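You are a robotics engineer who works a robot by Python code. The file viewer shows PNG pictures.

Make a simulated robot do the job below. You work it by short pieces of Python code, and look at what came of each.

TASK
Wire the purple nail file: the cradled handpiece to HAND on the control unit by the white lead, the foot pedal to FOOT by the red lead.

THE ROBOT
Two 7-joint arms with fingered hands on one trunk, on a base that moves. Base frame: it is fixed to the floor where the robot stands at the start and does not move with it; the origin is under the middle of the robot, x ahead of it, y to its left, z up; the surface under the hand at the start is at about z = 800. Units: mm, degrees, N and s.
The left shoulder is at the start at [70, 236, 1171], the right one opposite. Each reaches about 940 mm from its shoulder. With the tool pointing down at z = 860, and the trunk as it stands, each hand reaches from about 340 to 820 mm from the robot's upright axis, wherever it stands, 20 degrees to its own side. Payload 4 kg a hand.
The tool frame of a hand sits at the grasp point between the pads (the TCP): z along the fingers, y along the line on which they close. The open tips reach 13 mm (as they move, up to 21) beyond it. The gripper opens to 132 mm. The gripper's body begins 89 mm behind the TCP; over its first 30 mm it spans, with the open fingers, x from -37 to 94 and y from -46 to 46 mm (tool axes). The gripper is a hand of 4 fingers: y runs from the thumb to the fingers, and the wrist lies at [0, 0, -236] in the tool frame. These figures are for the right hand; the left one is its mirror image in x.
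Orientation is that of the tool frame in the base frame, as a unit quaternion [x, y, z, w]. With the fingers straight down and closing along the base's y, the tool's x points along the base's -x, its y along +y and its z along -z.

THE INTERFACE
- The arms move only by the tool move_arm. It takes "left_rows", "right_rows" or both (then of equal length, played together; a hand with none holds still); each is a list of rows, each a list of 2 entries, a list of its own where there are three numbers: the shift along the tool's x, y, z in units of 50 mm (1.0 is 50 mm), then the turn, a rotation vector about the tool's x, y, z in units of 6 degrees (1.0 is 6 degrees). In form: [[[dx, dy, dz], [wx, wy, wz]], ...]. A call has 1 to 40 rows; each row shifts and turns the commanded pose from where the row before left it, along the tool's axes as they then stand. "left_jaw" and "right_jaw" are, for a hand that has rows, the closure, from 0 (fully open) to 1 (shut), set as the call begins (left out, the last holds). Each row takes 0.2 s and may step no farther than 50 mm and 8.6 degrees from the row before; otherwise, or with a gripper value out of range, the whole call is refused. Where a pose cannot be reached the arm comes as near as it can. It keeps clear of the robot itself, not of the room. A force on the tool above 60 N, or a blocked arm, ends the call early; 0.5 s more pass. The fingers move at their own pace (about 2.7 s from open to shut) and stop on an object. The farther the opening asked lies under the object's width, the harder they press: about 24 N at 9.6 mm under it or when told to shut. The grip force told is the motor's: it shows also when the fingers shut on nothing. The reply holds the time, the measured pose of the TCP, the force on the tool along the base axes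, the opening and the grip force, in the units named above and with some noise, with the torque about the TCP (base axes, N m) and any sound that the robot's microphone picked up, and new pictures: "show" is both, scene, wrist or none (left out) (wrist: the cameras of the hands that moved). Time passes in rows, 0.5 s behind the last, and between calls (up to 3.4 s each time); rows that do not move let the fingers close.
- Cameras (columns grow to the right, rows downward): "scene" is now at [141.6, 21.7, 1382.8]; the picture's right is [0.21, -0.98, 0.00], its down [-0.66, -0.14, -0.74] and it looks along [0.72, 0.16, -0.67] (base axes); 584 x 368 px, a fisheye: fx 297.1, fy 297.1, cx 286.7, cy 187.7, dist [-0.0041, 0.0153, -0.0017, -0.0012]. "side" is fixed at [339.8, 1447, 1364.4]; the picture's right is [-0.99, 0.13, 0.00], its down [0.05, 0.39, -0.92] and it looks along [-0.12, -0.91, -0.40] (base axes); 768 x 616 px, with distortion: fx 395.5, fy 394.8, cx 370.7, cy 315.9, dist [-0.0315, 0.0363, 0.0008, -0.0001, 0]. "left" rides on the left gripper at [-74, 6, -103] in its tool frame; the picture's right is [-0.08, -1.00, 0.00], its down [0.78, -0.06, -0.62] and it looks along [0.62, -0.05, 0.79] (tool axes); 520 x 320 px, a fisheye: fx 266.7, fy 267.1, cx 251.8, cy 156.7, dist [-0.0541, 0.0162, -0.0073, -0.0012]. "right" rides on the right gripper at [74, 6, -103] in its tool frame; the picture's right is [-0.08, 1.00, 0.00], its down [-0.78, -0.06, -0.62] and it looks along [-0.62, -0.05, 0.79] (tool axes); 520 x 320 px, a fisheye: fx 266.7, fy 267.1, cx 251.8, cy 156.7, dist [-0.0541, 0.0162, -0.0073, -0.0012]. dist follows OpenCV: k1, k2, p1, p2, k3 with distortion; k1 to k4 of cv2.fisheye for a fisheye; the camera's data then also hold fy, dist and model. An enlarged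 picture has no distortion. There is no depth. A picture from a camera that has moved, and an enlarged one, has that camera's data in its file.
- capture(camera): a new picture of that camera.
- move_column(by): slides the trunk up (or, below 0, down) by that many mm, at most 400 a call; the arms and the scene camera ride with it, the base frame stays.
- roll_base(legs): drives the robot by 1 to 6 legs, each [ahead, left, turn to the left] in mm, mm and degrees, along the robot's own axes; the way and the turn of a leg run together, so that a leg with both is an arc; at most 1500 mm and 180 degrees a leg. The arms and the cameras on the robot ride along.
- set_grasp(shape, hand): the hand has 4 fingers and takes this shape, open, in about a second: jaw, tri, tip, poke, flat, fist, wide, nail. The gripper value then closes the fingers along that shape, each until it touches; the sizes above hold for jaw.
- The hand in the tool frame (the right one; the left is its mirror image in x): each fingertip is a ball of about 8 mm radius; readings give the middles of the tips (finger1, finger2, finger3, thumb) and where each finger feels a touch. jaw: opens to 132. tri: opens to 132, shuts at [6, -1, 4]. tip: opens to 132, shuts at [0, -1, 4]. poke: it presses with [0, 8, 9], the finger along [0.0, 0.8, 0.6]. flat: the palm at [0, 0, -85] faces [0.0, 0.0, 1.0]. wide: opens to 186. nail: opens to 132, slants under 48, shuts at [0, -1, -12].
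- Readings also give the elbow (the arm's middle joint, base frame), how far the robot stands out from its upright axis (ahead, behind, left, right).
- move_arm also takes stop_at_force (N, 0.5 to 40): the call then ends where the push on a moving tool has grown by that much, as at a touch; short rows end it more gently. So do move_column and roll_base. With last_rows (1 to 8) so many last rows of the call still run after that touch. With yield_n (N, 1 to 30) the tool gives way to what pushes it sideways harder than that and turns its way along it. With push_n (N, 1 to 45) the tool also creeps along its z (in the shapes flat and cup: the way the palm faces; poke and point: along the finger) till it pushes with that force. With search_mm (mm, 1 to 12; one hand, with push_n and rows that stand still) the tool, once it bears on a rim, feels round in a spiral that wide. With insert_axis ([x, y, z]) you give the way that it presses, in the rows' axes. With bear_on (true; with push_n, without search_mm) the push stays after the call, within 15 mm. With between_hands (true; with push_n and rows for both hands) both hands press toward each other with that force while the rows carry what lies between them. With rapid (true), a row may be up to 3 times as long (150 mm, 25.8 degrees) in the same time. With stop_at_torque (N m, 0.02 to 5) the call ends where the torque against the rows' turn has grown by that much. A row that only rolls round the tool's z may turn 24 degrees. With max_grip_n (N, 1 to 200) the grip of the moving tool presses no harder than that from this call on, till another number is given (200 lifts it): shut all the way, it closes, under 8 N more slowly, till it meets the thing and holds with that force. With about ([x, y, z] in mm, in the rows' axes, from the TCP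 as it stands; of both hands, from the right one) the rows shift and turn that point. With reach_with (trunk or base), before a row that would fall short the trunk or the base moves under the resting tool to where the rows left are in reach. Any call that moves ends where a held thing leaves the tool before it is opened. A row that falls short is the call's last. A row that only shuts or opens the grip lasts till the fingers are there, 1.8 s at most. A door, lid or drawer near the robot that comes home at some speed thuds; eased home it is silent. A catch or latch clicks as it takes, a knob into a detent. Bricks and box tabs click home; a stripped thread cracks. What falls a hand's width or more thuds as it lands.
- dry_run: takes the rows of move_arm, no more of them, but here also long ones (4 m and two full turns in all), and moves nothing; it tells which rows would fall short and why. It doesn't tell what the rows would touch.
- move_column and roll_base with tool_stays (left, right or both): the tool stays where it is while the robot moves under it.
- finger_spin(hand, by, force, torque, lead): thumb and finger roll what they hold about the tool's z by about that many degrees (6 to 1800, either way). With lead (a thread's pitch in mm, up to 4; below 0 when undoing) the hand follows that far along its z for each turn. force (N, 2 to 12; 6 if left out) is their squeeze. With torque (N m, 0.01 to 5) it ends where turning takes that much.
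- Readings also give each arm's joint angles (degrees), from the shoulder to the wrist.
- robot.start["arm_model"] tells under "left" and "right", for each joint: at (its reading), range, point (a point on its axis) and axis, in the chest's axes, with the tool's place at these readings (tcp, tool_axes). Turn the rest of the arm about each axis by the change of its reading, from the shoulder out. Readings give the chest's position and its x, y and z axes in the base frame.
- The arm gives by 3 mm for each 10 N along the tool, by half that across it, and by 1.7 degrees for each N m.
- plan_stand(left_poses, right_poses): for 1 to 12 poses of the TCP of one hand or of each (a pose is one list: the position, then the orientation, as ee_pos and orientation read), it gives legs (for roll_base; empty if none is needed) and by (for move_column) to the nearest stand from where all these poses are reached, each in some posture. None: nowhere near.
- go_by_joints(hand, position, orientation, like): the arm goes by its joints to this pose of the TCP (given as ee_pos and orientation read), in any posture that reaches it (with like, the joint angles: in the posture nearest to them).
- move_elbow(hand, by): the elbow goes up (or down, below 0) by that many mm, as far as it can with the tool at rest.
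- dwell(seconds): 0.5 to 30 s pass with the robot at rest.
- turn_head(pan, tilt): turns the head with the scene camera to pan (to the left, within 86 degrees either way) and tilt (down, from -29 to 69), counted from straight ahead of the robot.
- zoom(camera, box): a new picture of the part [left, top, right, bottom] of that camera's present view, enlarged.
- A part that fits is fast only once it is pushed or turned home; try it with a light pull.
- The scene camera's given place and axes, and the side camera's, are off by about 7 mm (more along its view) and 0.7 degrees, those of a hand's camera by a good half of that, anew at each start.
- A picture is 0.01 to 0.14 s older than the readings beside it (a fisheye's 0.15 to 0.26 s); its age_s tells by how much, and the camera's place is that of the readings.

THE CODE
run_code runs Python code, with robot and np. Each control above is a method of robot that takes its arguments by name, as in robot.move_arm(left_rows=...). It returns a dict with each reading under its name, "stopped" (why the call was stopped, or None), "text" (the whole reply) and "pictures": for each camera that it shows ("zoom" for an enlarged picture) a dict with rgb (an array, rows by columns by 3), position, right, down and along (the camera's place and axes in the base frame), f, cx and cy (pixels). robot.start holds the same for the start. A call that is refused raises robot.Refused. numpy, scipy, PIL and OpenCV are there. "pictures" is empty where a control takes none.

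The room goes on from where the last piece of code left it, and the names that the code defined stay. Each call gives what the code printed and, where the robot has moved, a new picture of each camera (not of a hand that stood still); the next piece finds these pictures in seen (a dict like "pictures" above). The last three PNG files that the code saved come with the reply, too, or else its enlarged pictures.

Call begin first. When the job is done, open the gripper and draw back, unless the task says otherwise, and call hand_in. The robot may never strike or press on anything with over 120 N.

Request:
begin()

```text
The code runs in /workdir/runs/start0.
t: 0.0
left_ee_pos: [383.5, 451.6, 1092.3]
left_orientation: [0.0, 1.0, -0.001, 0.001]
left_wrist_force: [-0.4, 0.7, 0.7]
left_torque: [0.01, 0.02, -0.01]
left_opening: 131.9
left_gripper_force: 0.0
left_shape: jaw
left_fingertips: [[-23.0, 74.4, 4.9], [0.5, 74.2, 4.0], [23.2, 73.6, 5.2], [-0.2, -75.7, 3.9]]
left_joint angles: [4.0, 133.7, 5.0, 115.1, -76.3, 42.8, -149.1]
left_elbow: [81.9, 484.6, 1412.9]
right_ee_pos: [571.1, 4.9, 1164.7]
right_orientation: [0.001, 1.0, -0.001, -0.001]
right_wrist_force: [-0.6, 0.3, 1.2]
right_torque: [0.02, -0.01, 0.03]
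right_opening: 132.1
right_gripper_force: 0.0
right_shape: jaw
right_fingertips: [[22.1, 74.6, 4.2], [0.3, 73.6, 5.3], [-23.4, 74.3, 4.6], [0.5, -75.0, 3.8]]
right_joint angles: [139.7, -12.3, -133.8, 55.0, -84.0, 69.1, 50.1]
right_elbow: [302.5, -139.3, 1412.9]
trunk travel left (down, up): [-650.0, 290.0]
robot x, y, heading: [-1.1, 0.7, -0.2]
stands out: [626.0, 288.0, 569.0, 302.0]
chest position: [3.2, 3.3, 1170.4]
chest axes: [[1.0, 0.0, -0.0029], [0.0, 1.0, -0.0019], [0.0029, 0.0019, 1.0]]
head pan, tilt: [12.3, 42.0]
at 0 s; pictures: scene, right, left, side
```

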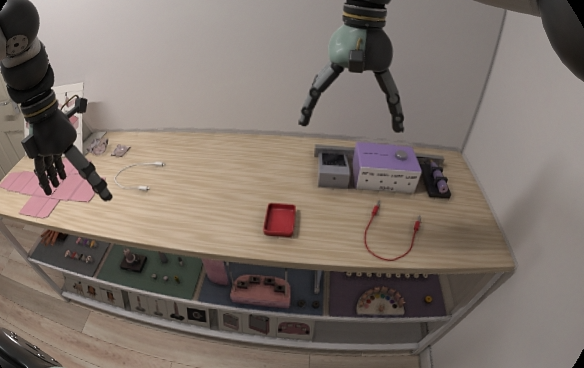

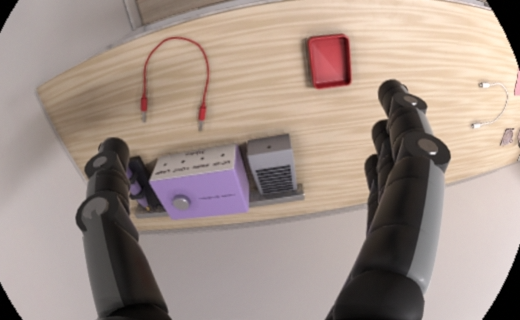

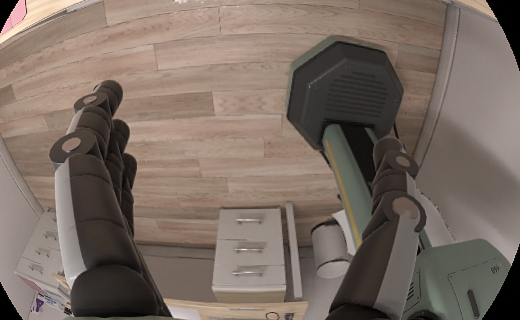

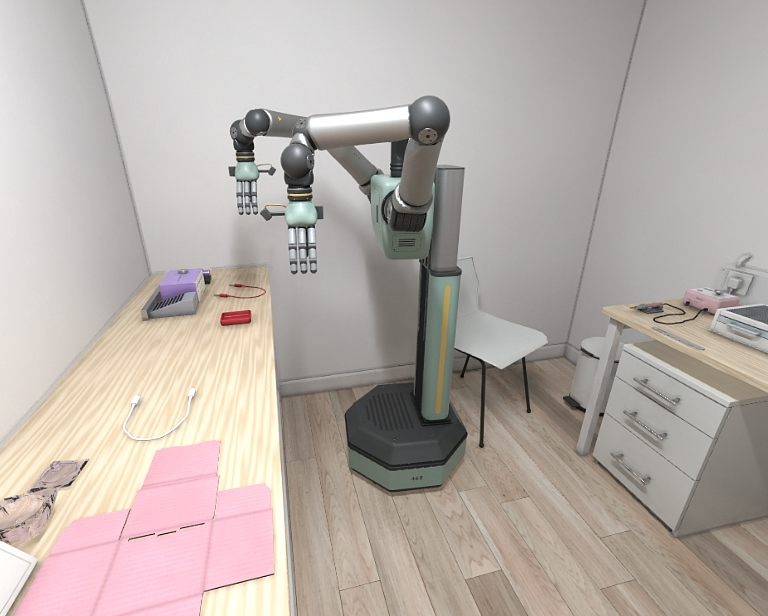

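```python
from PIL import Image
import cv2, json
print(robot.start.keys())
for k,v in robot.start['pictures'].items():
    print(k, {a:(b if a!='rgb' else b.shape) for a,b in v.items()})
r1=robot.zoom(camera='scene', box=[300,125,470,230])
r2=robot.zoom(camera='right', box=[110,110,320,240])
r3=robot.zoom(camera='scene', box=[90,140,190,205])
print(r1['text'])
print({a:(b if a!='rgb' else b.shape) for a,b in r1['pictures']['zoom'].items()})
print(robot.start['arm_model'])
```

```text
dict_keys(['stopped', 'text', 't', 'left_ee_pos', 'left_orientation', 'left_wrist_force', 'left_torque', 'left_opening', 'left_gripper_force', 'left_shape', 'left_fingertips', 'left_joint angles', 'left_elbow', 'right_ee_pos', 'right_orientation', 'right_wrist_force', 'right_torque', 'right_opening', 'right_gripper_force', 'right_shape', 'right_fingertips', 'right_joint angles', 'right_elbow', 'trunk travel left (down, up)', 'robot x, y, heading', 'stands out', 'chest position', 'chest axes', 'head pan, tilt', 'pictures', 'arm_model'])
scene {'position': array([ 141.6,   21.7, 1382.8]), 'right': array([ 0.2132, -0.977 ,  0.0013]), 'down': array([-0.656 , -0.1441, -0.7409]), 'along': array([ 0.7241,  0.1572, -0.6716]), 'f': 297.1, 'cx': 286.7, 'cy': 187.7, 'fy': 297.1, 'dist': array([-0.0041,  0.0153, -0.0017, -0.0012]), 'model': 'fisheye', 'age_s': 0.192, 'rgb': (368, 584, 3)}
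right {'position': array([ 498.6,   11.4, 1267.9]), 'right': array([ 0.0767,  0.9971, -0.003 ]), 'down': array([ 0.7847, -0.0585,  0.6171]), 'along': array([ 0.6151, -0.0497, -0.7869]), 'f': 266.7, 'cx': 251.8, 'cy': 156.7, 'fy': 267.1, 'dist': array([-0.0541,  0.0162, -0.0073, -0.0012]), 'model': 'fisheye', 'age_s': 0.226, 'rgb': (320, 520, 3)}
left {'position': array([ 458.5,  456.5, 1194.9]), 'right': array([ 7.75e-02, -9.97e-01,  4.00e-04]), 'down': array([-0.7852, -0.0608,  0.6162]), 'along': array([-0.6143, -0.0481, -0.7875]), 'f': 266.7, 'cx': 251.8, 'cy': 156.7, 'fy': 267.1, 'dist': array([-0.0541,  0.0162, -0.0073, -0.0012]), 'model': 'fisheye', 'age_s': 0.201, 'rgb': (320, 520, 3)}
side {'position': array([ 339.8, 1447. , 1364.4]), 'right': array([-0.9914,  0.1306,  0.    ]), 'down': array([ 0.052 ,  0.3949, -0.9172]), 'along': array([-0.1197, -0.9094, -0.3984]), 'f': 395.5, 'cx': 370.7, 'cy': 315.9, 'fy': 394.8, 'dist': array([-0.0315,  0.0363,  0.0008, -0.0001,  0.    ]), 'model': 'radial', 'age_s': 0.075, 'rgb': (616, 768, 3)}
2.90 times; it has an f, cx and cy of its own
{'position': array([ 141.6,   21.7, 1382.8]), 'right': array([ 0.2132, -0.977 ,  0.0013]), 'down': array([-0.656 , -0.1441, -0.7409]), 'along': array([ 0.7241,  0.1572, -0.6716]), 'f': 862.8, 'cx': -38.8, 'cy': 327.1, 'age_s': 0.192, 'rgb': (584, 584, 3)}
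{'left': {'at': [4.01, 133.73, 5.0, 115.06, -76.32, 42.79, -149.13], 'range': [[-66.0, 170.0], [-23.0, 147.0], [-147.0, 147.0], [2.0, 144.0], [-84.0, 84.0], [-115.0, 115.0], [-172.0, 172.0]], 'point': [[66.6, 160.0, 0.8], [66.6, 233.3, 0.9], [61.4, 308.4, 72.9], [80.2, 481.9, 245.1], [348.9, 400.7, 218.9], [376.5, 446.6, 161.6], [376.8, 446.8, 106.6]], 'axis': [[0.0, -1.0, -0.0019], [0.9973, -0.0001, 0.0728], [0.0503, -0.7213, -0.6908], [0.1394, 0.69, -0.7103], [-0.3733, -0.6278, -0.6831], [-0.8582, 0.5133, -0.0027], [-0.0049, -0.0029, 1.0]], 'slides': [False, False, False, False, False, False, False], 'tcp': [377.7, 447.3, -74.7], 'tool_axes': [[-1.0, 0.0002, -0.0049], [0.0002, 1.0, 0.0029], [0.0049, 0.0029, -1.0]]}, 'right': {'at': [139.67, -12.33, -133.79, 55.02, -83.96, 69.06, 50.14], 'range': [[-66.0, 170.0], [-23.0, 147.0], [-147.0, 147.0], [2.0, 144.0], [-84.0, 84.0], [-115.0, 115.0], [-172.0, 172.0]], 'point': [[66.6, -164.5, 0.2], [66.6, -237.8, 0.0], [132.3, -215.6, 77.9], [299.0, -141.9, 241.8], [507.3, 47.1, 261.9], [563.6, 0.2, 234.0], [563.9, 0.3, 179.0]], 'axis': [[0.0, -1.0, -0.0019], [0.7641, 0.0012, -0.6451], [0.6302, 0.2122, 0.7469], [-0.647, 0.6753, 0.354], [0.2702, -0.2311, 0.9347], [0.641, 0.7675, 0.0045], [0.0044, 0.0022, -1.0]], 'slides': [False, False, False, False, False, False, False], 'tcp': [564.7, 0.7, -2.3], 'tool_axes': [[-1.0, 0.0001, -0.0044], [0.0001, 1.0, 0.0022], [0.0044, 0.0022, -1.0]]}}
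at 0 s; pictures: 002_zoom.png, 003_zoom.png, 004_zoom.png
```

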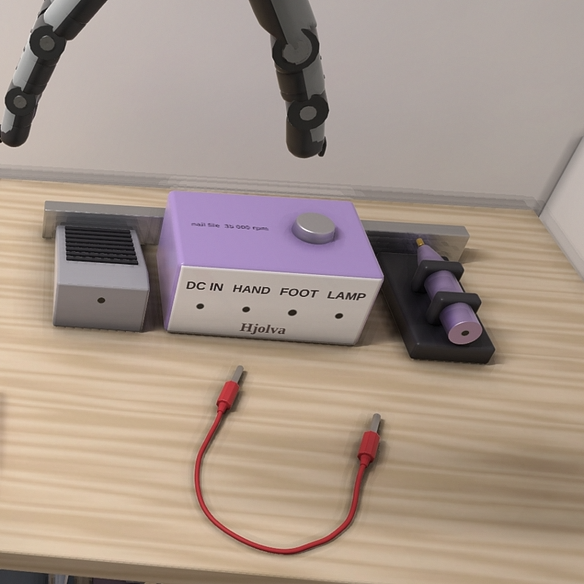

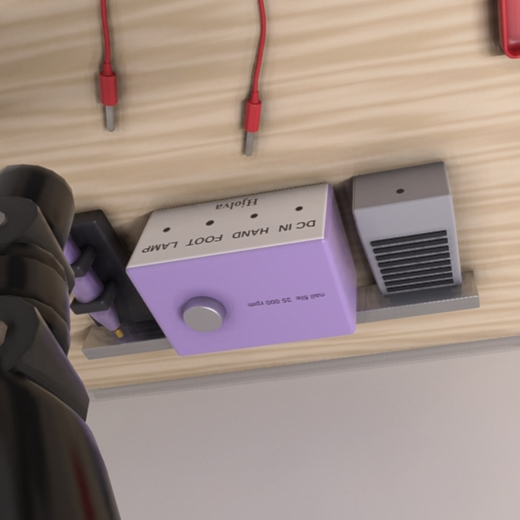

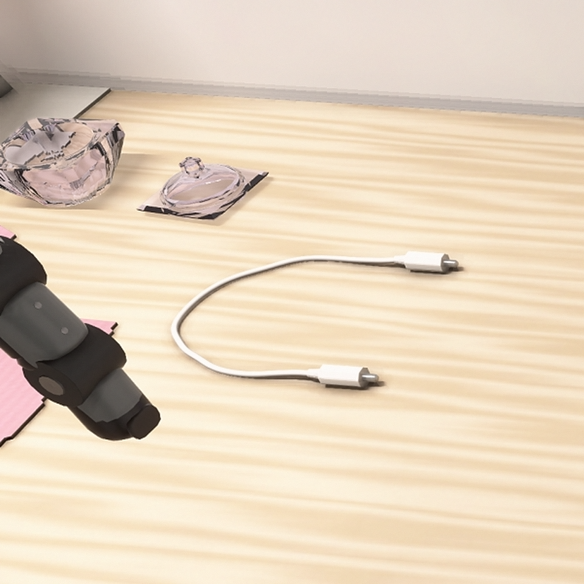

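```python
from scipy.spatial.transform import Rotation as Rot
np.set_printoptions(precision=2, suppress=True, linewidth=150)
def ray(p,u,v):
    f=p['f']; fy=p.get('fy',f)
    if 'dist' in p and p.get('model')=='fisheye':
        K=np.array([[f,0,p['cx']],[0,fy,p['cy']],[0,0,1.]])
        xd,yd=(u-p['cx'])/f,(v-p['cy'])/fy
        td=np.hypot(xd,yd); k=p['dist']; t=td
        for i in range(20):
            t=td/(1+k[0]*t**2+k[1]*t**4+k[2]*t**6+k[3]*t**8)
        s=np.sin(t)/max(td,1e-9)
        d=np.array([xd*s,yd*s,np.cos(t)])
    elif 'dist' in p:
        K=np.array([[f,0,p['cx']],[0,fy,p['cy']],[0,0,1.]])
        x,y=cv2.undistortPoints(np.array([[[u,v]]],float),K,np.array(p['dist']))[0,0]
        d=np.array([x,y,1.])
    else:
        d=np.array([(u-p['cx'])/f,(v-p['cy'])/fy,1.])
    w=d[0]*np.array(p['right'])+d[1]*np.array(p['down'])+d[2]*np.array(p['along'])
    return np.array(p['position'],float), w/np.linalg.norm(w)
def onz(p,u,v,z):
    o,d=ray(p,u,v); return o+d*(z-o[2])/d[2]
def onplane(p,u,v,pt,n):
    o,d=ray(p,u,v); return o+d*np.dot(np.array(pt)-o,n)/np.dot(d,n)
def tri(obs):
    A=np.zeros((3,3));b=np.zeros(3)
    rs=[ray(*o) for o in obs]
    for o,d in rs:
        M=np.eye(3)-np.outer(d,d);A+=M;b+=M@o
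    X=np.linalg.solve(A,b)
    return X,np.array([np.linalg.norm(np.cross(X-o,d)) for o,d in rs])
def proj(p,X):
    d=np.array(X,float)-p['position']
    c=np.array([d@p['right'],d@p['down'],d@p['along']])
    f=p['f']; fy=p.get('fy',f)
    if p.get('model')=='fisheye':
        r=np.hypot(c[0],c[1]); t=np.arctan2(r,c[2]); k=p['dist']
        td=t*(1+k[0]*t**2+k[1]*t**4+k[2]*t**6+k[3]*t**8)
        return np.array([p['cx']+f*c[0]/r*td,p['cy']+fy*c[1]/r*td])
    if 'dist' in p:
        K=np.array([[f,0,p['cx']],[0,fy,p['cy']],[0,0,1.]])
        return cv2.projectPoints(c[None],np.zeros(3),np.zeros(3),K,np.array(p['dist']))[0][0,0]
    return np.array([p['cx']+f*c[0]/c[2],p['cy']+fy*c[1]/c[2]])
a=r1['pictures']['zoom'];b=r2['pictures']['zoom'];c=r3['pictures']['zoom']
for n,pa,pb in [('pedal',(101,300),(400,190.5)),('DC',(200,306),(299,208)),('HAND',(246,309),(254,215.5)),('FOOT',(292,312.5),(210,222.5)),('LAMP',(339,316),(166,229.5)),('redtip1',(241,368),(248,154)),('redtip2',(376,415),(111,129)),('red1',(228,395),(252,113)),('red2',(370,446),(108,87))]:
    print(n,*tri([(a,*pa),(b,*pb)]))
print('hp',onz(a,465,333,830))
print('white',onz(c,424,262,805),onz(c,340,376,805),onz(c,457,264,805),onz(c,377,378,805),onz(c,175,328,802))
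S=robot.start['pictures']['scene']
for uv in [(514,266),(462,150),(300,268),(100,238),(130,130),(280,220)]: print(uv,onz(S,*uv,800))
print(onz(S,430,347,0), onz(S,436,367,0))
```

```text
pedal [838.93  23.26 802.7 ] [1.51 1.51]
DC [852.38 -78.68 802.79] [2.95 2.95]
HAND [ 856.77 -125.14  804.31] [3.6 3.6]
FOOT [ 860.63 -171.05  805.71] [4.3 4.3]
LAMP [ 863.75 -217.06  807.97] [5.04 5.04]
redtip1 [ 804.03 -126.24  770.38] [3.54 3.54]
redtip2 [ 758.42 -247.74  780.48] [5.13 5.13]
red1 [ 753.78 -111.01  779.26] [3.38 3.38]
red2 [ 715.23 -235.66  782.01] [4.11 4.11]
hp [ 831.96 -317.11  830.  ]
white [786.85 608.37 805.  ] [663.79 595.07 805.  ] [789.84 583.68 805.  ] [667.26 570.21 805.  ] [685.96 737.99 802.  ]
(514, 266) [ 591.28 -519.09  800.  ]
(462, 150) [1137.47 -474.8   800.  ]
(300, 268) [508.41  69.79 800.  ]
(100, 238) [453.02 623.77 800.  ]
(130, 130) [986.28 894.89 800.  ]
(280, 220) [643.19 148.4  800.  ]
[ 646.57 -589.26    0.  ] [ 541.58 -621.31    0.  ]
at 0 s; pictures: none, as the robot has not moved
```

```python
last=dict(robot.start)
def upd(r):
    global last
    for k,v in r.items():
        if k not in('pictures',): last[k]=v
    return r
def pose(h='right',r=None):
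    r=r or last
    return np.array(r[h+'_ee_pos'],float), Rot.from_quat(r[h+'_orientation'])
def rows_to(p0,R0,p1,R1,step=30,ang=6,n=None):
    rv=(R0.inv()*R1).as_rotvec()
    if n is None: n=int(max(1,np.ceil(np.linalg.norm(p1-p0)/step),np.ceil(np.degrees(np.linalg.norm(rv))/ang)))
    rows=[]
    for i in range(n):
        Ri=R0*Rot.from_rotvec(rv*i/n)
        rows.append([(Ri.inv().apply((p1-p0)/n)/50).tolist(),(np.degrees(rv/n)/6).tolist()])
    return rows
Z=[[0,0,0],[0,0,0]]
def st(r,h='right'):
    print('t',r['t'],'stop',r['stopped'],'pos',np.array(r[h+'_ee_pos']),'q',r[h+'_orientation'],'F',r[h+'_wrist_force'],'open',r[h+'_opening'],'gf',r[h+'_gripper_force'])
def goto(p1=None,R1=None,h='right',step=30,ang=6,n=None,still=0,jaw=None,q=False,**kw):
    p0,R0=pose(h)
    p1=p0 if p1 is None else np.array(p1,float)
    R1=R0 if R1 is None else R1
    rows=rows_to(p0,R0,p1,R1,step,ang,n)+[Z]*still
    a={h+'_rows':rows}
    if jaw is not None: a[h+'_jaw']=jaw
    r=upd(robot.move_arm(**a,**kw))
    if not q: st(r,h)
    return r
def ori(yaw,tilt):
    # yaw: heading of the plug axis (tool -x) ; tilt: fingers lean forward
    return Rot.from_euler('z',yaw,degrees=True)*Rot.from_euler('y',-tilt,degrees=True)*Rot.from_quat([0,1,0,0])
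print(ori(0,30).as_matrix())
r=upd(robot.set_grasp(shape='tip',hand='right'))
print(r['text'])
r=upd(robot.move_arm(right_rows=[Z]*10,right_jaw=0.85))
print(r['text'])
z=robot.zoom(camera='side',box=[200,130,300,230])
z=robot.zoom(camera='scene',box=[290,0,430,140])
```

```text
[[-0.87  0.    0.5 ]
 [ 0.    1.    0.  ]
 [-0.5   0.   -0.87]]
t: 0.9
left_ee_pos: [383.9, 451.5, 1092.3]
left_orientation: [0.0, 1.0, -0.001, 0.0]
left_wrist_force: [-0.7, 0.2, -0.8]
left_torque: [0.0, -0.04, -0.02]
left_opening: 131.9
left_gripper_force: 0.0
left_shape: jaw
left_fingertips: [[-23.0, 74.4, 4.9], [0.5, 74.2, 4.0], [23.2, 73.6, 5.2], [-0.2, -75.7, 3.9]]
left_joint angles: [3.8, 133.8, 5.0, 114.9, -76.3, 42.9, -149.2]
left_elbow: [86.2, 482.3, 1412.4]
right_ee_pos: [571.1, 4.9, 1164.3]
right_orientation: [0.001, 1.0, -0.002, -0.001]
right_wrist_force: [-1.0, -0.2, 0.3]
right_torque: [0.03, -0.01, 0.02]
right_opening: 132.2
right_gripper_force: 0.1
right_shape: tip
right_fingertips: [[22.7, 99.7, -10.4], [0.3, 73.6, 5.3], [-23.3, 99.8, -10.2], [-0.4, -76.3, 3.9]]
right_joint angles: [139.6, -12.5, -134.1, 54.9, -83.9, 69.3, 50.0]
right_elbow: [304.5, -133.8, 1411.1]
trunk travel left (down, up): [-650.0, 290.0]
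robot x, y, heading: [-1.1, 0.7, -0.2]
stands out: [627.0, 288.0, 569.0, 302.0]
chest position: [3.2, 3.3, 1170.4]
chest axes: [[1.0, 0.0, -0.0029], [0.0, 1.0, -0.0019], [0.0029, 0.0019, 1.0]]
head pan, tilt: [12.3, 42.0]
t: 5.9
left_ee_pos: [383.9, 451.4, 1092.3]
left_orientation: [0.0, 1.0, -0.001, 0.0]
left_wrist_force: [0.6, -0.3, -0.4]
left_mean force: [0.03, -0.1, 0.03]
left_torque: [0.02, 0.01, 0.02]
left_opening: 131.9
left_gripper_force: 0.1
left_shape: jaw
left_fingertips: [[-23.0, 74.4, 4.9], [0.5, 74.2, 4.0], [23.2, 73.6, 5.2], [-0.2, -75.7, 3.9]]
left_joint angles: [3.9, 133.8, 5.0, 114.9, -76.3, 42.9, -149.2]
left_elbow: [86.2, 482.3, 1412.4]
right_ee_pos: [569.6, 3.8, 1164.7]
right_orientation: [0.001, 1.0, -0.002, -0.001]
right_wrist_force: [0.5, 0.0, 0.3]
right_mean force: [0.13, -0.03, 0.11]
right_torque: [0.0, -0.03, 0.06]
right_opening: 20.0
right_gripper_force: 0.1
right_shape: tip
right_fingertips: [[23.2, 101.6, -10.9], [-0.3, 17.6, 5.1], [-23.4, 100.7, -11.5], [-0.2, -19.5, 3.8]]
right_joint angles: [139.8, -11.9, -133.2, 55.6, -84.3, 68.5, 50.2]
right_elbow: [303.0, -143.6, 1413.5]
right joints allow a turn about the tool's z of: [120.0, -260.0]
trunk travel left (down, up): [-650.0, 290.0]
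robot x, y, heading: [-1.1, 0.7, -0.2]
stands out: [625.0, 288.0, 569.0, 302.0]
chest position: [3.1, 3.2, 1170.4]
chest axes: [[1.0, 0.0, -0.0028], [0.0, 1.0, -0.0018], [0.0028, 0.0018, 1.0]]
head pan, tilt: [12.3, 42.0]
at 6 s; pictures: scene, right, side, 007_zoom.png, 008_zoom.png
```

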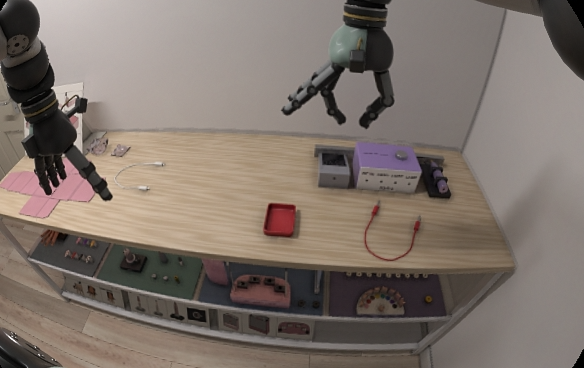

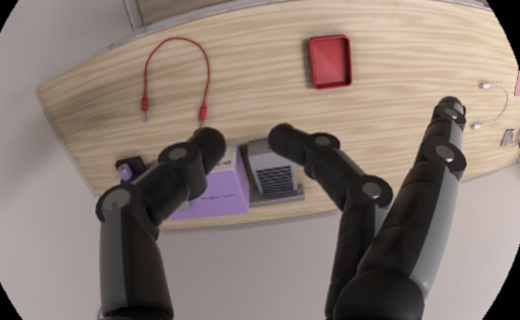

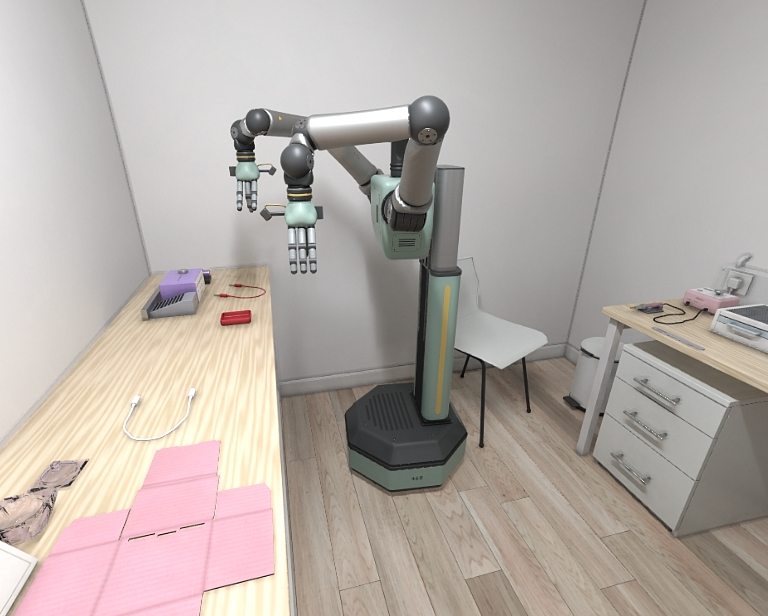

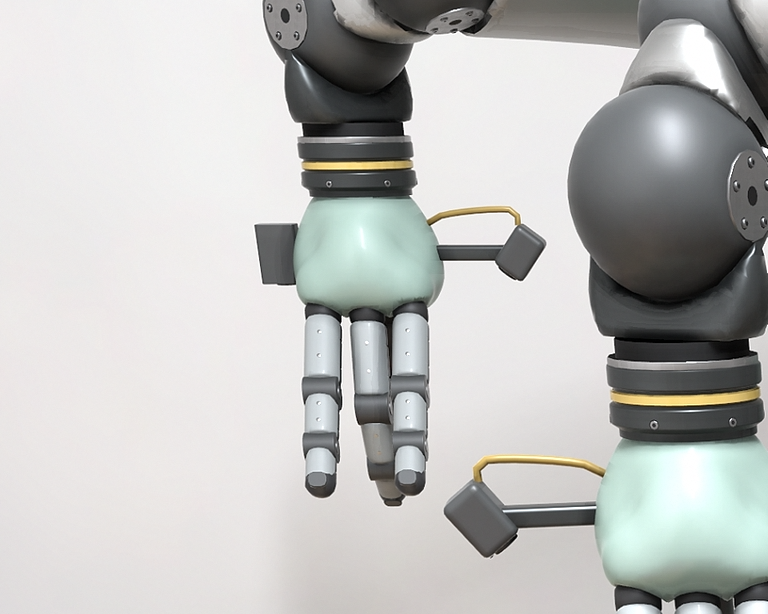

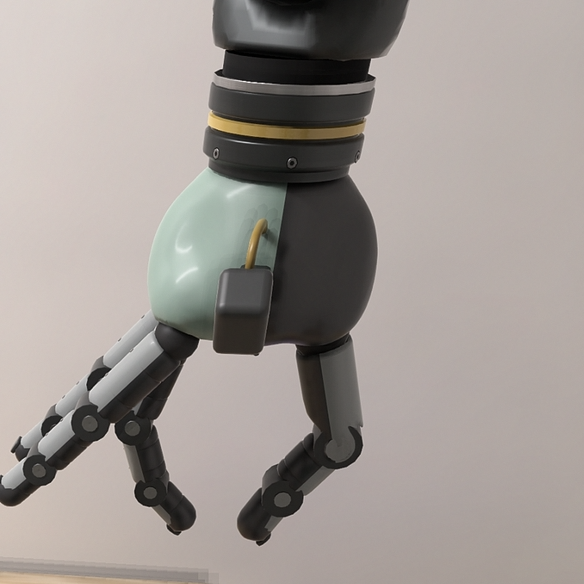

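```python
def ori(yaw,tilt,roll=0):
    return Rot.from_euler('z',yaw,degrees=True)*Rot.from_euler('x',roll,degrees=True)*Rot.from_euler('y',-tilt,degrees=True)*Rot.from_quat([0,1,0,0])
def P(p,R): return list(map(float,p))+R.as_quat().tolist()
try:
    r=robot.plan_stand(right_poses=[P([840,-125,815],ori(5,25,30)),P([830,-317,815],ori(5,25,0)),P([830,23,815],ori(5,25,0)),P([715,-235,790],ori(0,25,0))])
    print(r['text'])
except Exception as e: print(e)
z1=robot.zoom(camera='scene',box=[390,120,560,368])
z2=robot.zoom(camera='side',box=[130,240,290,340])
z3=robot.zoom(camera='side',box=[110,375,210,450])
```

```text
legs: [[150.0, 75.0, 0.0]]
by: 0.0
at 6 s; pictures: scene, side, 011_zoom.png, 012_zoom.png, 013_zoom.png
```

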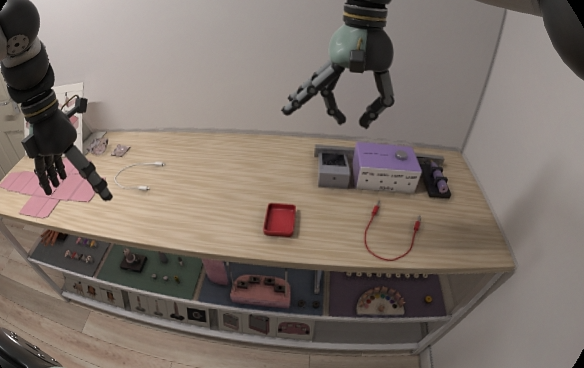

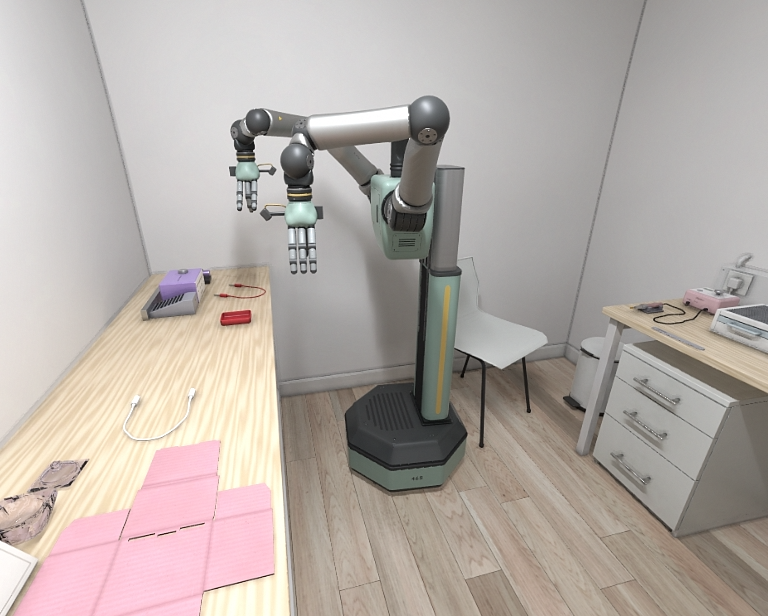

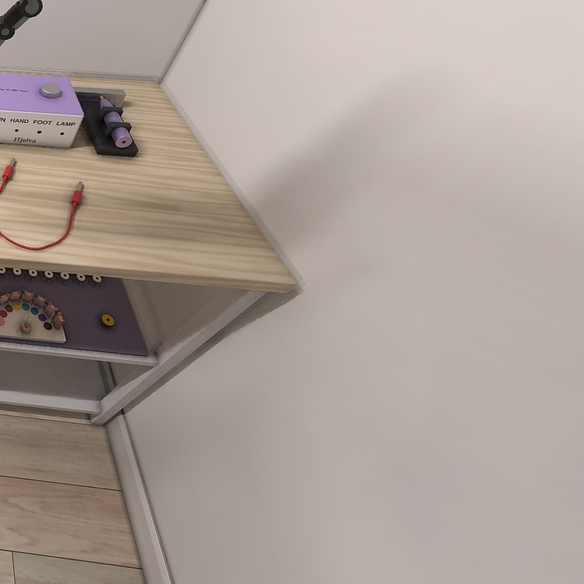

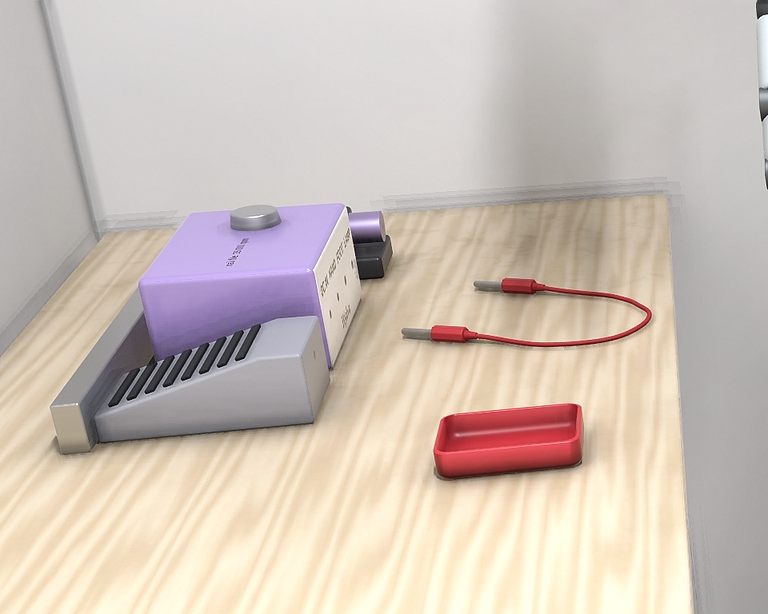

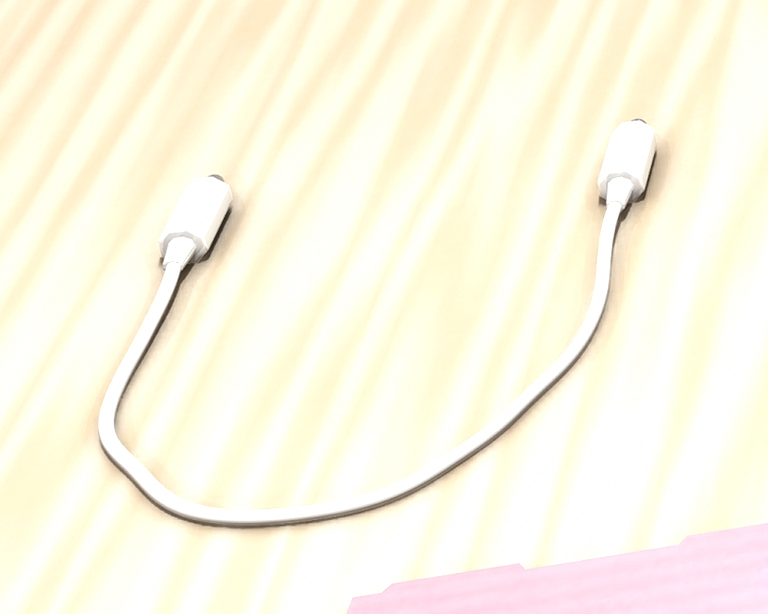

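```python
s1=z1['pictures']['zoom'];s2=z2['pictures']['zoom'];s3=z3['pictures']['zoom']
print('redtip1',*tri([(a,241,368),(b,248,154),(s2,402,332)]))
print('redtip2',*tri([(a,376,415),(b,111,129),(s2,474,285)]))
print('pedal',*tri([(a,101,300),(b,400,190.5),(s2,314.5,355)]))
print('hp',*tri([(a,465,333),(s2,384,225)]))
print('corner front',*tri([(s1,300,287),(s2,667,193)]))
print('corner back',*tri([(s1,160,83),(s2,101,231)]))
print('white far',*tri([(c,424,262),(s3,197,215)]))
print('white near',*tri([(c,340,376),(s3,628,157)]))
SD=robot.start['pictures']['side']
for uv in [(271,267),(277,400),(289,610)]: print(onz(SD,*uv,775))
```

```text
redtip1 [ 775.68 -117.77  805.3 ] [7.7  6.83 2.24]
redtip2 [ 739.68 -236.3   805.33] [7.65 7.07 2.28]
pedal [804.    22.34 840.13] [6.74 6.19 1.75]
hp [ 826.23 -313.27  840.37] [4.52 4.52]
corner front [ 592.89 -529.65  799.44] [6.04 6.04]
corner back [1141.84 -478.18  792.66] [8.35 8.35]
white far [788.13 607.32 807.91] [3.03 3.03]
white near [664.35 592.91 808.67] [2.9 2.9]
[ 597.46 -607.28  775.  ]
[465.62 597.77 775.  ]
[ 407.67 1098.49  775.  ]
at 6 s; pictures: none, as the robot has not moved
```

```python
r=upd(robot.roll_base(legs=[[110,75,5]]))
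print(r['text'])
p0,R0=pose()
rows=rows_to(p0,R0,np.array([700,-130,960.]),ori(5,20))
r=robot.dry_run(right_rows=rows); print(r['text'])
```

```text
t: 7.7
left_ee_pos: [450.1, 565.3, 1089.2]
left_orientation: [-0.045, 0.999, -0.002, -0.003]
left_wrist_force: [-0.6, 0.2, -0.1]
left_torque: [-0.01, -0.02, 0.01]
left_opening: 131.9
left_gripper_force: 0.0
left_shape: jaw
left_fingertips: [[-23.0, 74.4, 4.9], [0.5, 74.2, 4.0], [23.2, 73.6, 5.2], [-0.2, -75.7, 3.9]]
left_joint angles: [3.8, 133.7, 4.9, 114.9, -76.3, 42.9, -149.3]
left_elbow: [149.1, 571.7, 1413.9]
right_ee_pos: [676.2, 138.1, 1163.7]
right_orientation: [-0.046, 0.999, -0.002, -0.002]
right_wrist_force: [0.5, 0.2, -0.5]
right_torque: [-0.02, 0.02, -0.02]
right_opening: 20.0
right_gripper_force: 0.1
right_shape: tip
right_fingertips: [[23.2, 101.6, -10.9], [-0.3, 17.6, 5.1], [-23.4, 100.7, -11.5], [-0.2, -19.5, 3.8]]
right_joint angles: [139.7, -12.1, -133.4, 55.5, -84.2, 68.8, 50.1]
right_elbow: [421.4, -32.7, 1411.0]
trunk travel left (down, up): [-650.0, 290.0]
robot x, y, heading: [108.7, 78.4, 5.1]
stands out: [627.0, 288.0, 571.0, 300.0]
chest position: [113.0, 84.5, 1170.5]
chest axes: [[0.9959, 0.0907, -0.0042], [-0.0907, 0.9959, -0.0031], [0.0039, 0.0035, 1.0]]
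head pan, tilt: [12.3, 42.0]
every row is in reach
right fingertips at the last pose, as now bent (base frame): [[665.0, -33.0, 963.0], [699.0, -113.0, 955.0], [708.0, -29.0, 978.0], [702.0, -151.0, 956.0]]
at 8 s; pictures: scene, right, left, side
```

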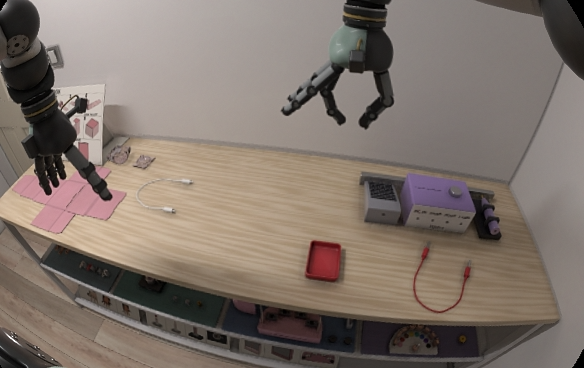

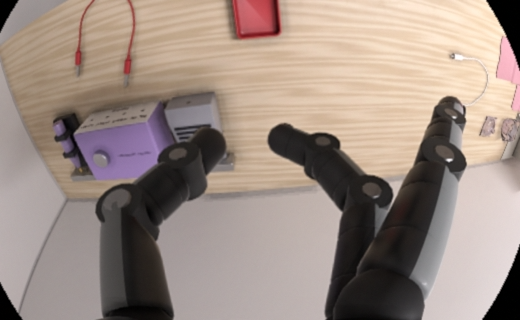

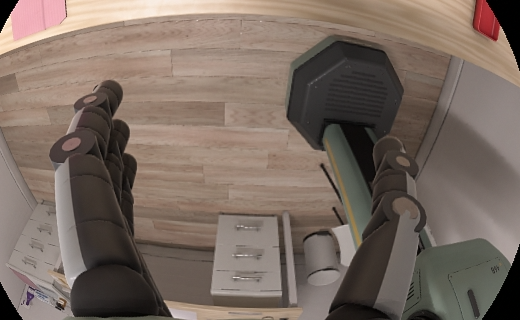

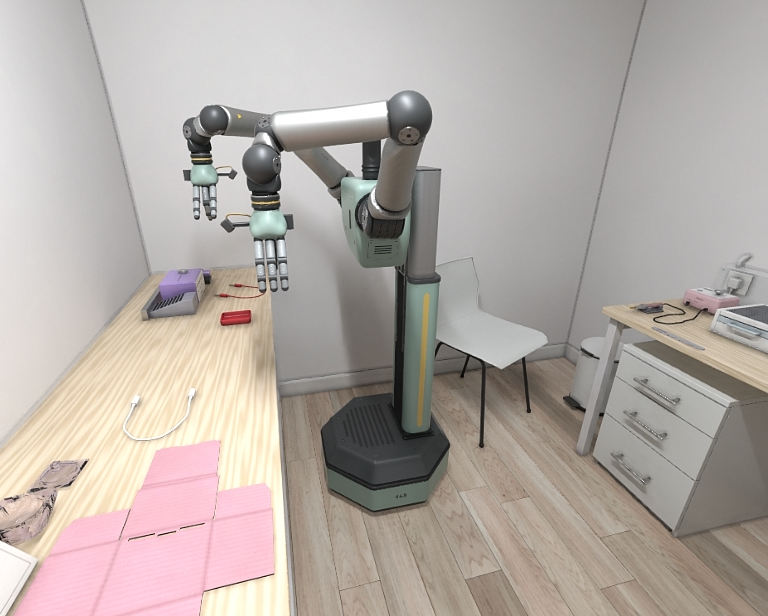

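```python
r=goto([700,-130,960.],ori(5,20),jaw=0.5,still=2)
print(last['right_joint angles'],last['right_elbow'],last['chest position'])
```

```text
t 10.8 stop None pos [ 697.5 -132.   959.6] q [-0.044, 0.984, 0.006, 0.174] F [0.4, 0.0, 0.7] open 64.7 gf 0.1
[128.8, 47.8, -125.9, 115.0, -65.2, 2.2, 63.8] [429.3, -368.5, 1313.9] [111.2, 82.1, 1171.6]
at 11 s; pictures: scene, right, side
```

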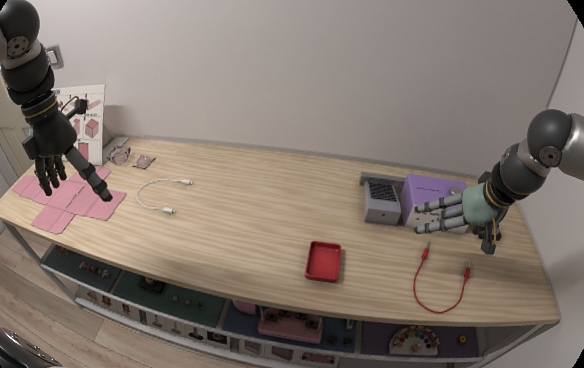

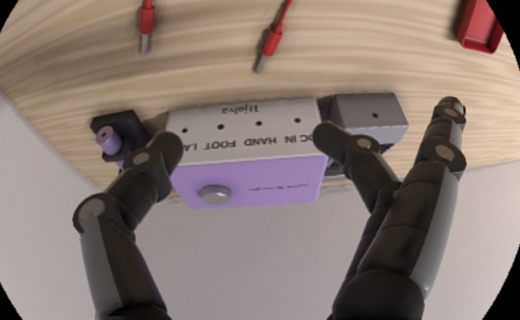

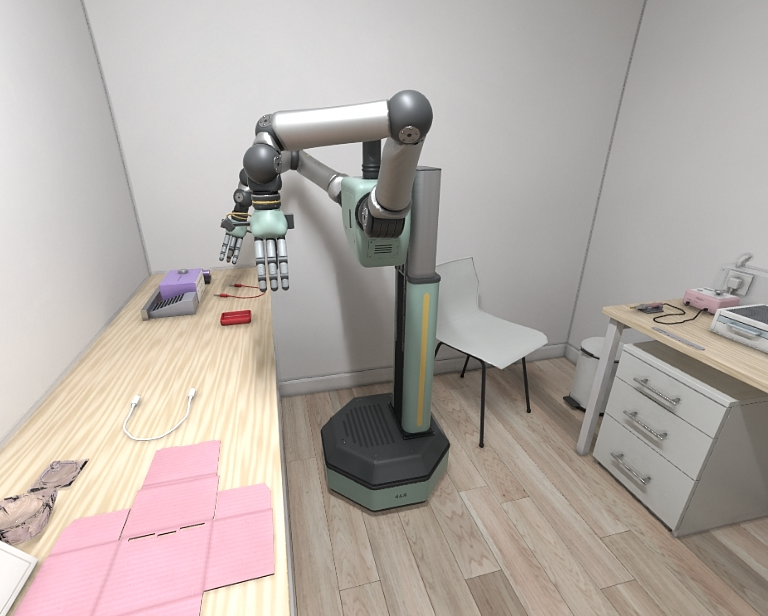

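```python
def zoomat(cam,X=None,half=43,uv=None):
    if uv is None:
        p=robot.capture(camera=cam)['pictures'][cam]
        uv=proj(p,X)
    W,H={'right':(520,320),'left':(520,320),'scene':(584,368),'side':(768,616)}[cam]
    u=float(np.clip(uv[0],half,W-half)); v=float(np.clip(uv[1],half,H-half))
    r=robot.zoom(camera=cam,box=[int(u-half),int(v-half),int(u+half),int(v+half)])
    return r['pictures']['zoom']
def save(imgs,name='m.png',rot=False,cols=3,scale=1):
    ims=[(i['rgb'] if isinstance(i,dict) else i) for i in imgs]
    if rot: ims=[i[::-1,::-1] for i in ims]
    h=max(i.shape[0] for i in ims); w=max(i.shape[1] for i in ims)
    cols=min(cols,len(ims)); rws=(len(ims)+cols-1)//cols
    M=np.zeros((rws*h,cols*w,3),np.uint8)
    for k,i in enumerate(ims): M[(k//cols)*h:(k//cols)*h+i.shape[0],(k%cols)*w:(k%cols)*w+i.shape[1]]=i
    if scale!=1: M=cv2.resize(M,None,fx=scale,fy=scale,interpolation=cv2.INTER_AREA if scale<1 else cv2.INTER_CUBIC)
    Image.fromarray(M).save(name)
r=goto(jaw=0.0,n=1,still=6)
r=robot.capture(camera='right'); print(r.keys())
pic=r['pictures']['right']
uvs=dict(pedal=(375,115),DC=(297,120),HAND=(259,123),FOOT=(221,127),LAMP=(185,130),hp=(102,138))
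zs={k:zoomat('right',uv=v) for k,v in uvs.items()}
save(list(zs.values()))
for k,zz in zs.items(): print(k,zz['f'],zz['cx'],zz['cy'],zz['along'],zz['position'])
```

```text
t 14.2 stop None pos [ 698.9 -131.3  960. ] q [-0.045, 0.984, 0.007, 0.174] F [-0.4, -0.3, 0.1] open 132.1 gf 0.0
dict_keys(['stopped', 'text', 'taken', 'pictures'])
pedal 1117.9 -348.4 477.6 [ 0.85  0.03 -0.53] [ 593.4 -135.1 1030.6]
DC 1484.6 -12.3 481.9 [ 0.85  0.03 -0.53] [ 593.4 -135.1 1030.6]
HAND 1543.0 215.7 464.7 [ 0.85  0.03 -0.53] [ 593.4 -135.1 1030.6]
FOOT 1524.6 448.2 440.8 [ 0.85  0.03 -0.53] [ 593.4 -135.1 1030.6]
LAMP 1426.3 648.0 418.6 [ 0.85  0.03 -0.53] [ 593.4 -135.1 1030.6]
hp 1006.3 950.4 353.3 [ 0.85  0.03 -0.53] [ 593.4 -135.1 1030.6]
at 14 s; pictures: scene, right, side, m.png
```

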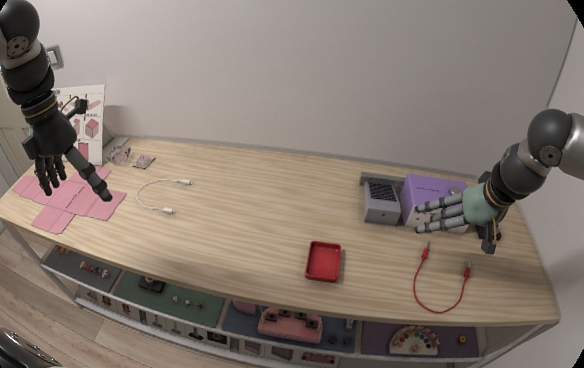

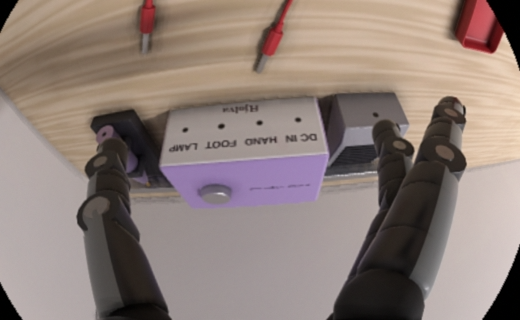

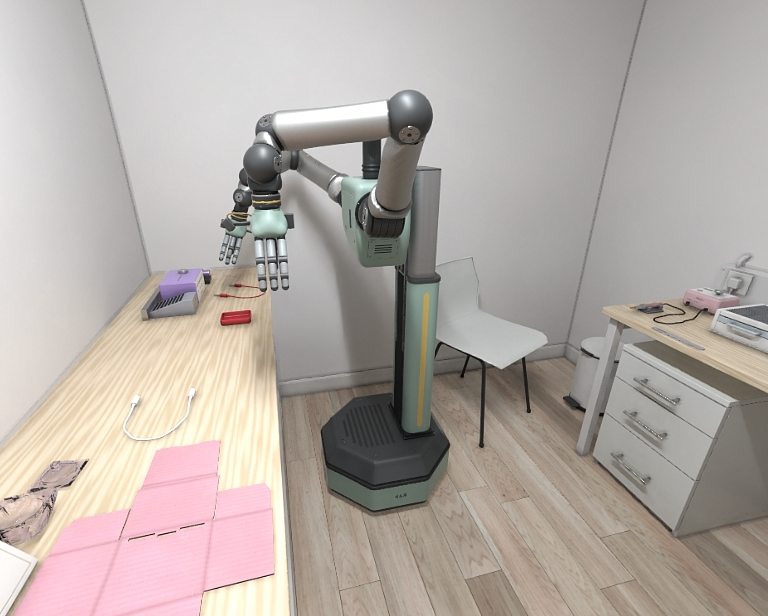

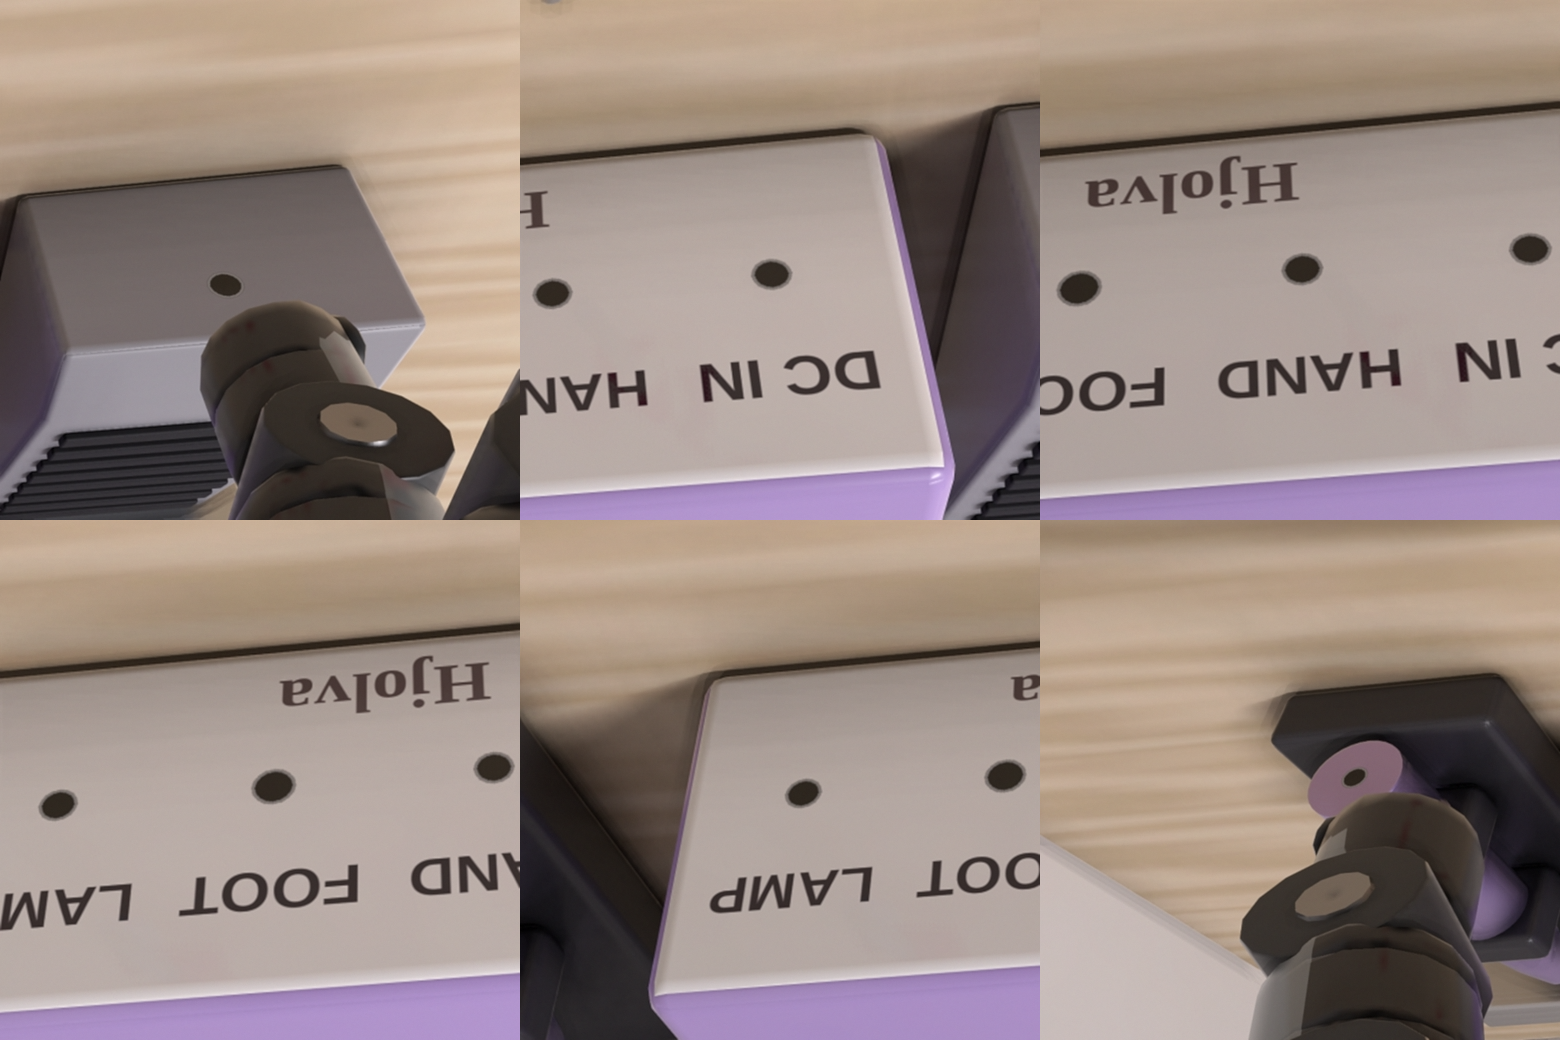

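```python
from scipy import ndimage as ndi
def findhole(zz,uv0,rad_px=None,maxd=110):
    g=zz['rgb'].astype(np.float32).mean(2)
    g=cv2.GaussianBlur(g,(0,0),1.2)
    k=int(max(31,(rad_px or 18)*5))|1
    bg=cv2.medianBlur(g.astype(np.uint8),min(k,151)).astype(np.float32)
    m=(g<0.62*bg)&(g<80)
    lab,n=ndi.label(m); best=None
    for i in range(1,n+1):
        ys,xs=np.nonzero(lab==i)
        if len(xs)<40: continue
        C=np.cov(xs,ys); ev=np.linalg.eigvalsh(C); ar=4*np.pi*np.sqrt(max(ev[0]*ev[1],1e-6))
        if len(xs)/ar<0.96 or ev[0]/ev[1]<0.15: continue
        if rad_px and not(0.55*rad_px<2*np.sqrt(ev[1])<1.7*rad_px): continue
        d=np.hypot(xs.mean()-uv0[0],ys.mean()-uv0[1])
        if d<maxd and(best is None or d<best[0]): best=(d,xs.mean(),ys.mean(),2*np.sqrt(ev[1]),2*np.sqrt(ev[0]))
    return best
OBS=[]
for k,zz in zs.items():
    h_=findhole(zz,(260,260)); print(k,h_)
    if h_: OBS.append((0,k,{a_:b_ for a_,b_ in zz.items() if a_!='rgb'},h_[1],h_[2],h_[3]))
G={o[1]:onz(o[2],o[3],o[4],838) for o in OBS}
print(G)
def view(vid,names=None):
    pic=robot.capture(camera='right')['pictures']['right']; ims=[]
    for k,X in G.items():
        if names and k not in names: continue
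        uv=proj(pic,X)
        if not(50<uv[0]<470 and 10<uv[1]<300): continue
        zz=zoomat('right',uv=uv); u0=proj(zz,X)
        dep=(X-zz['position'])@zz['along']
        h_=findhole(zz,u0,rad_px=zz['f']*3/dep)
        im=zz['rgb'].copy()
        if h_:
            OBS.append((vid,k,{a_:b_ for a_,b_ in zz.items() if a_!='rgb'},h_[1],h_[2],h_[3]))
            cv2.circle(im,(int(h_[1]),int(h_[2])),40,(0,255,0),2)
        cv2.putText(im,f'{vid} {k}',(10,40),0,1.3,(255,255,0),3)
        ims.append(im)
    return ims
ims=[]
for vid,(p,R) in enumerate([([720,-190,905],ori(5,22)),([720,-30,890],ori(5,28))],1):
    goto(p,R,still=3); print(last['right_joint angles'],last['right_elbow'])
    ims+=view(vid)
save(ims,cols=6,scale=0.5)
```

```text
pedal (np.float64(42.575620246042), np.float64(225.2), np.float64(284.5284210526316), np.float64(15.151682105631625), np.float64(9.99743006897971))
DC (np.float64(16.530716195869477), np.float64(251.12888198757764), np.float64(273.94875776397515), np.float64(16.48909311604868), np.float64(12.449153436349274))
HAND (np.float64(8.98006116948237), np.float64(261.842776203966), np.float64(268.7889518413598), np.float64(17.171394019792128), np.float64(13.113491686047677))
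FOOT (np.float64(14.588195771973714), np.float64(273.24105011933176), np.float64(266.1229116945107), np.float64(18.80742866887794), np.float64(14.202473263480735))
LAMP (np.float64(26.240738279282528), np.float64(282.8550983899821), np.float64(272.89266547406083), np.float64(15.697972436501358), np.float64(11.363132443629297))
hp (np.float64(53.95590074357373), np.float64(313.8847736625514), np.float64(257.2304526748971), np.float64(11.228156612097997), np.float64(6.919301674930747))
{'pedal': array([810.81,  22.71, 838.  ]), 'DC': array([824.12, -73.15, 838.  ]), 'HAND': array([ 829.63, -117.14,  838.  ]), 'FOOT': array([ 834.94, -161.25,  838.  ]), 'LAMP': array([ 840.4 , -205.29,  838.  ]), 'hp': array([ 841.87, -320.61,  838.  ])}
t 15.5 stop None pos [ 718.  -191.   904.8] q [-0.041, 0.981, 0.01, 0.19] F [0.0, 0.3, -0.3] open 132.1 gf 0.1
[119.7, 57.1, -124.1, 110.9, -62.6, -5.5, 51.7] [414.9, -408.7, 1258.4]
t 17.4 stop None pos [723.  -30.3 889.1] q [-0.042, 0.969, 0.012, 0.244] F [0.0, 0.3, -1.1] open 132.1 gf 0.1
[111.3, 35.2, -117.7, 112.2, -62.2, -17.0, 74.5] [497.6, -297.0, 1264.4]
at 17 s; pictures: scene, right, side, m.png
```

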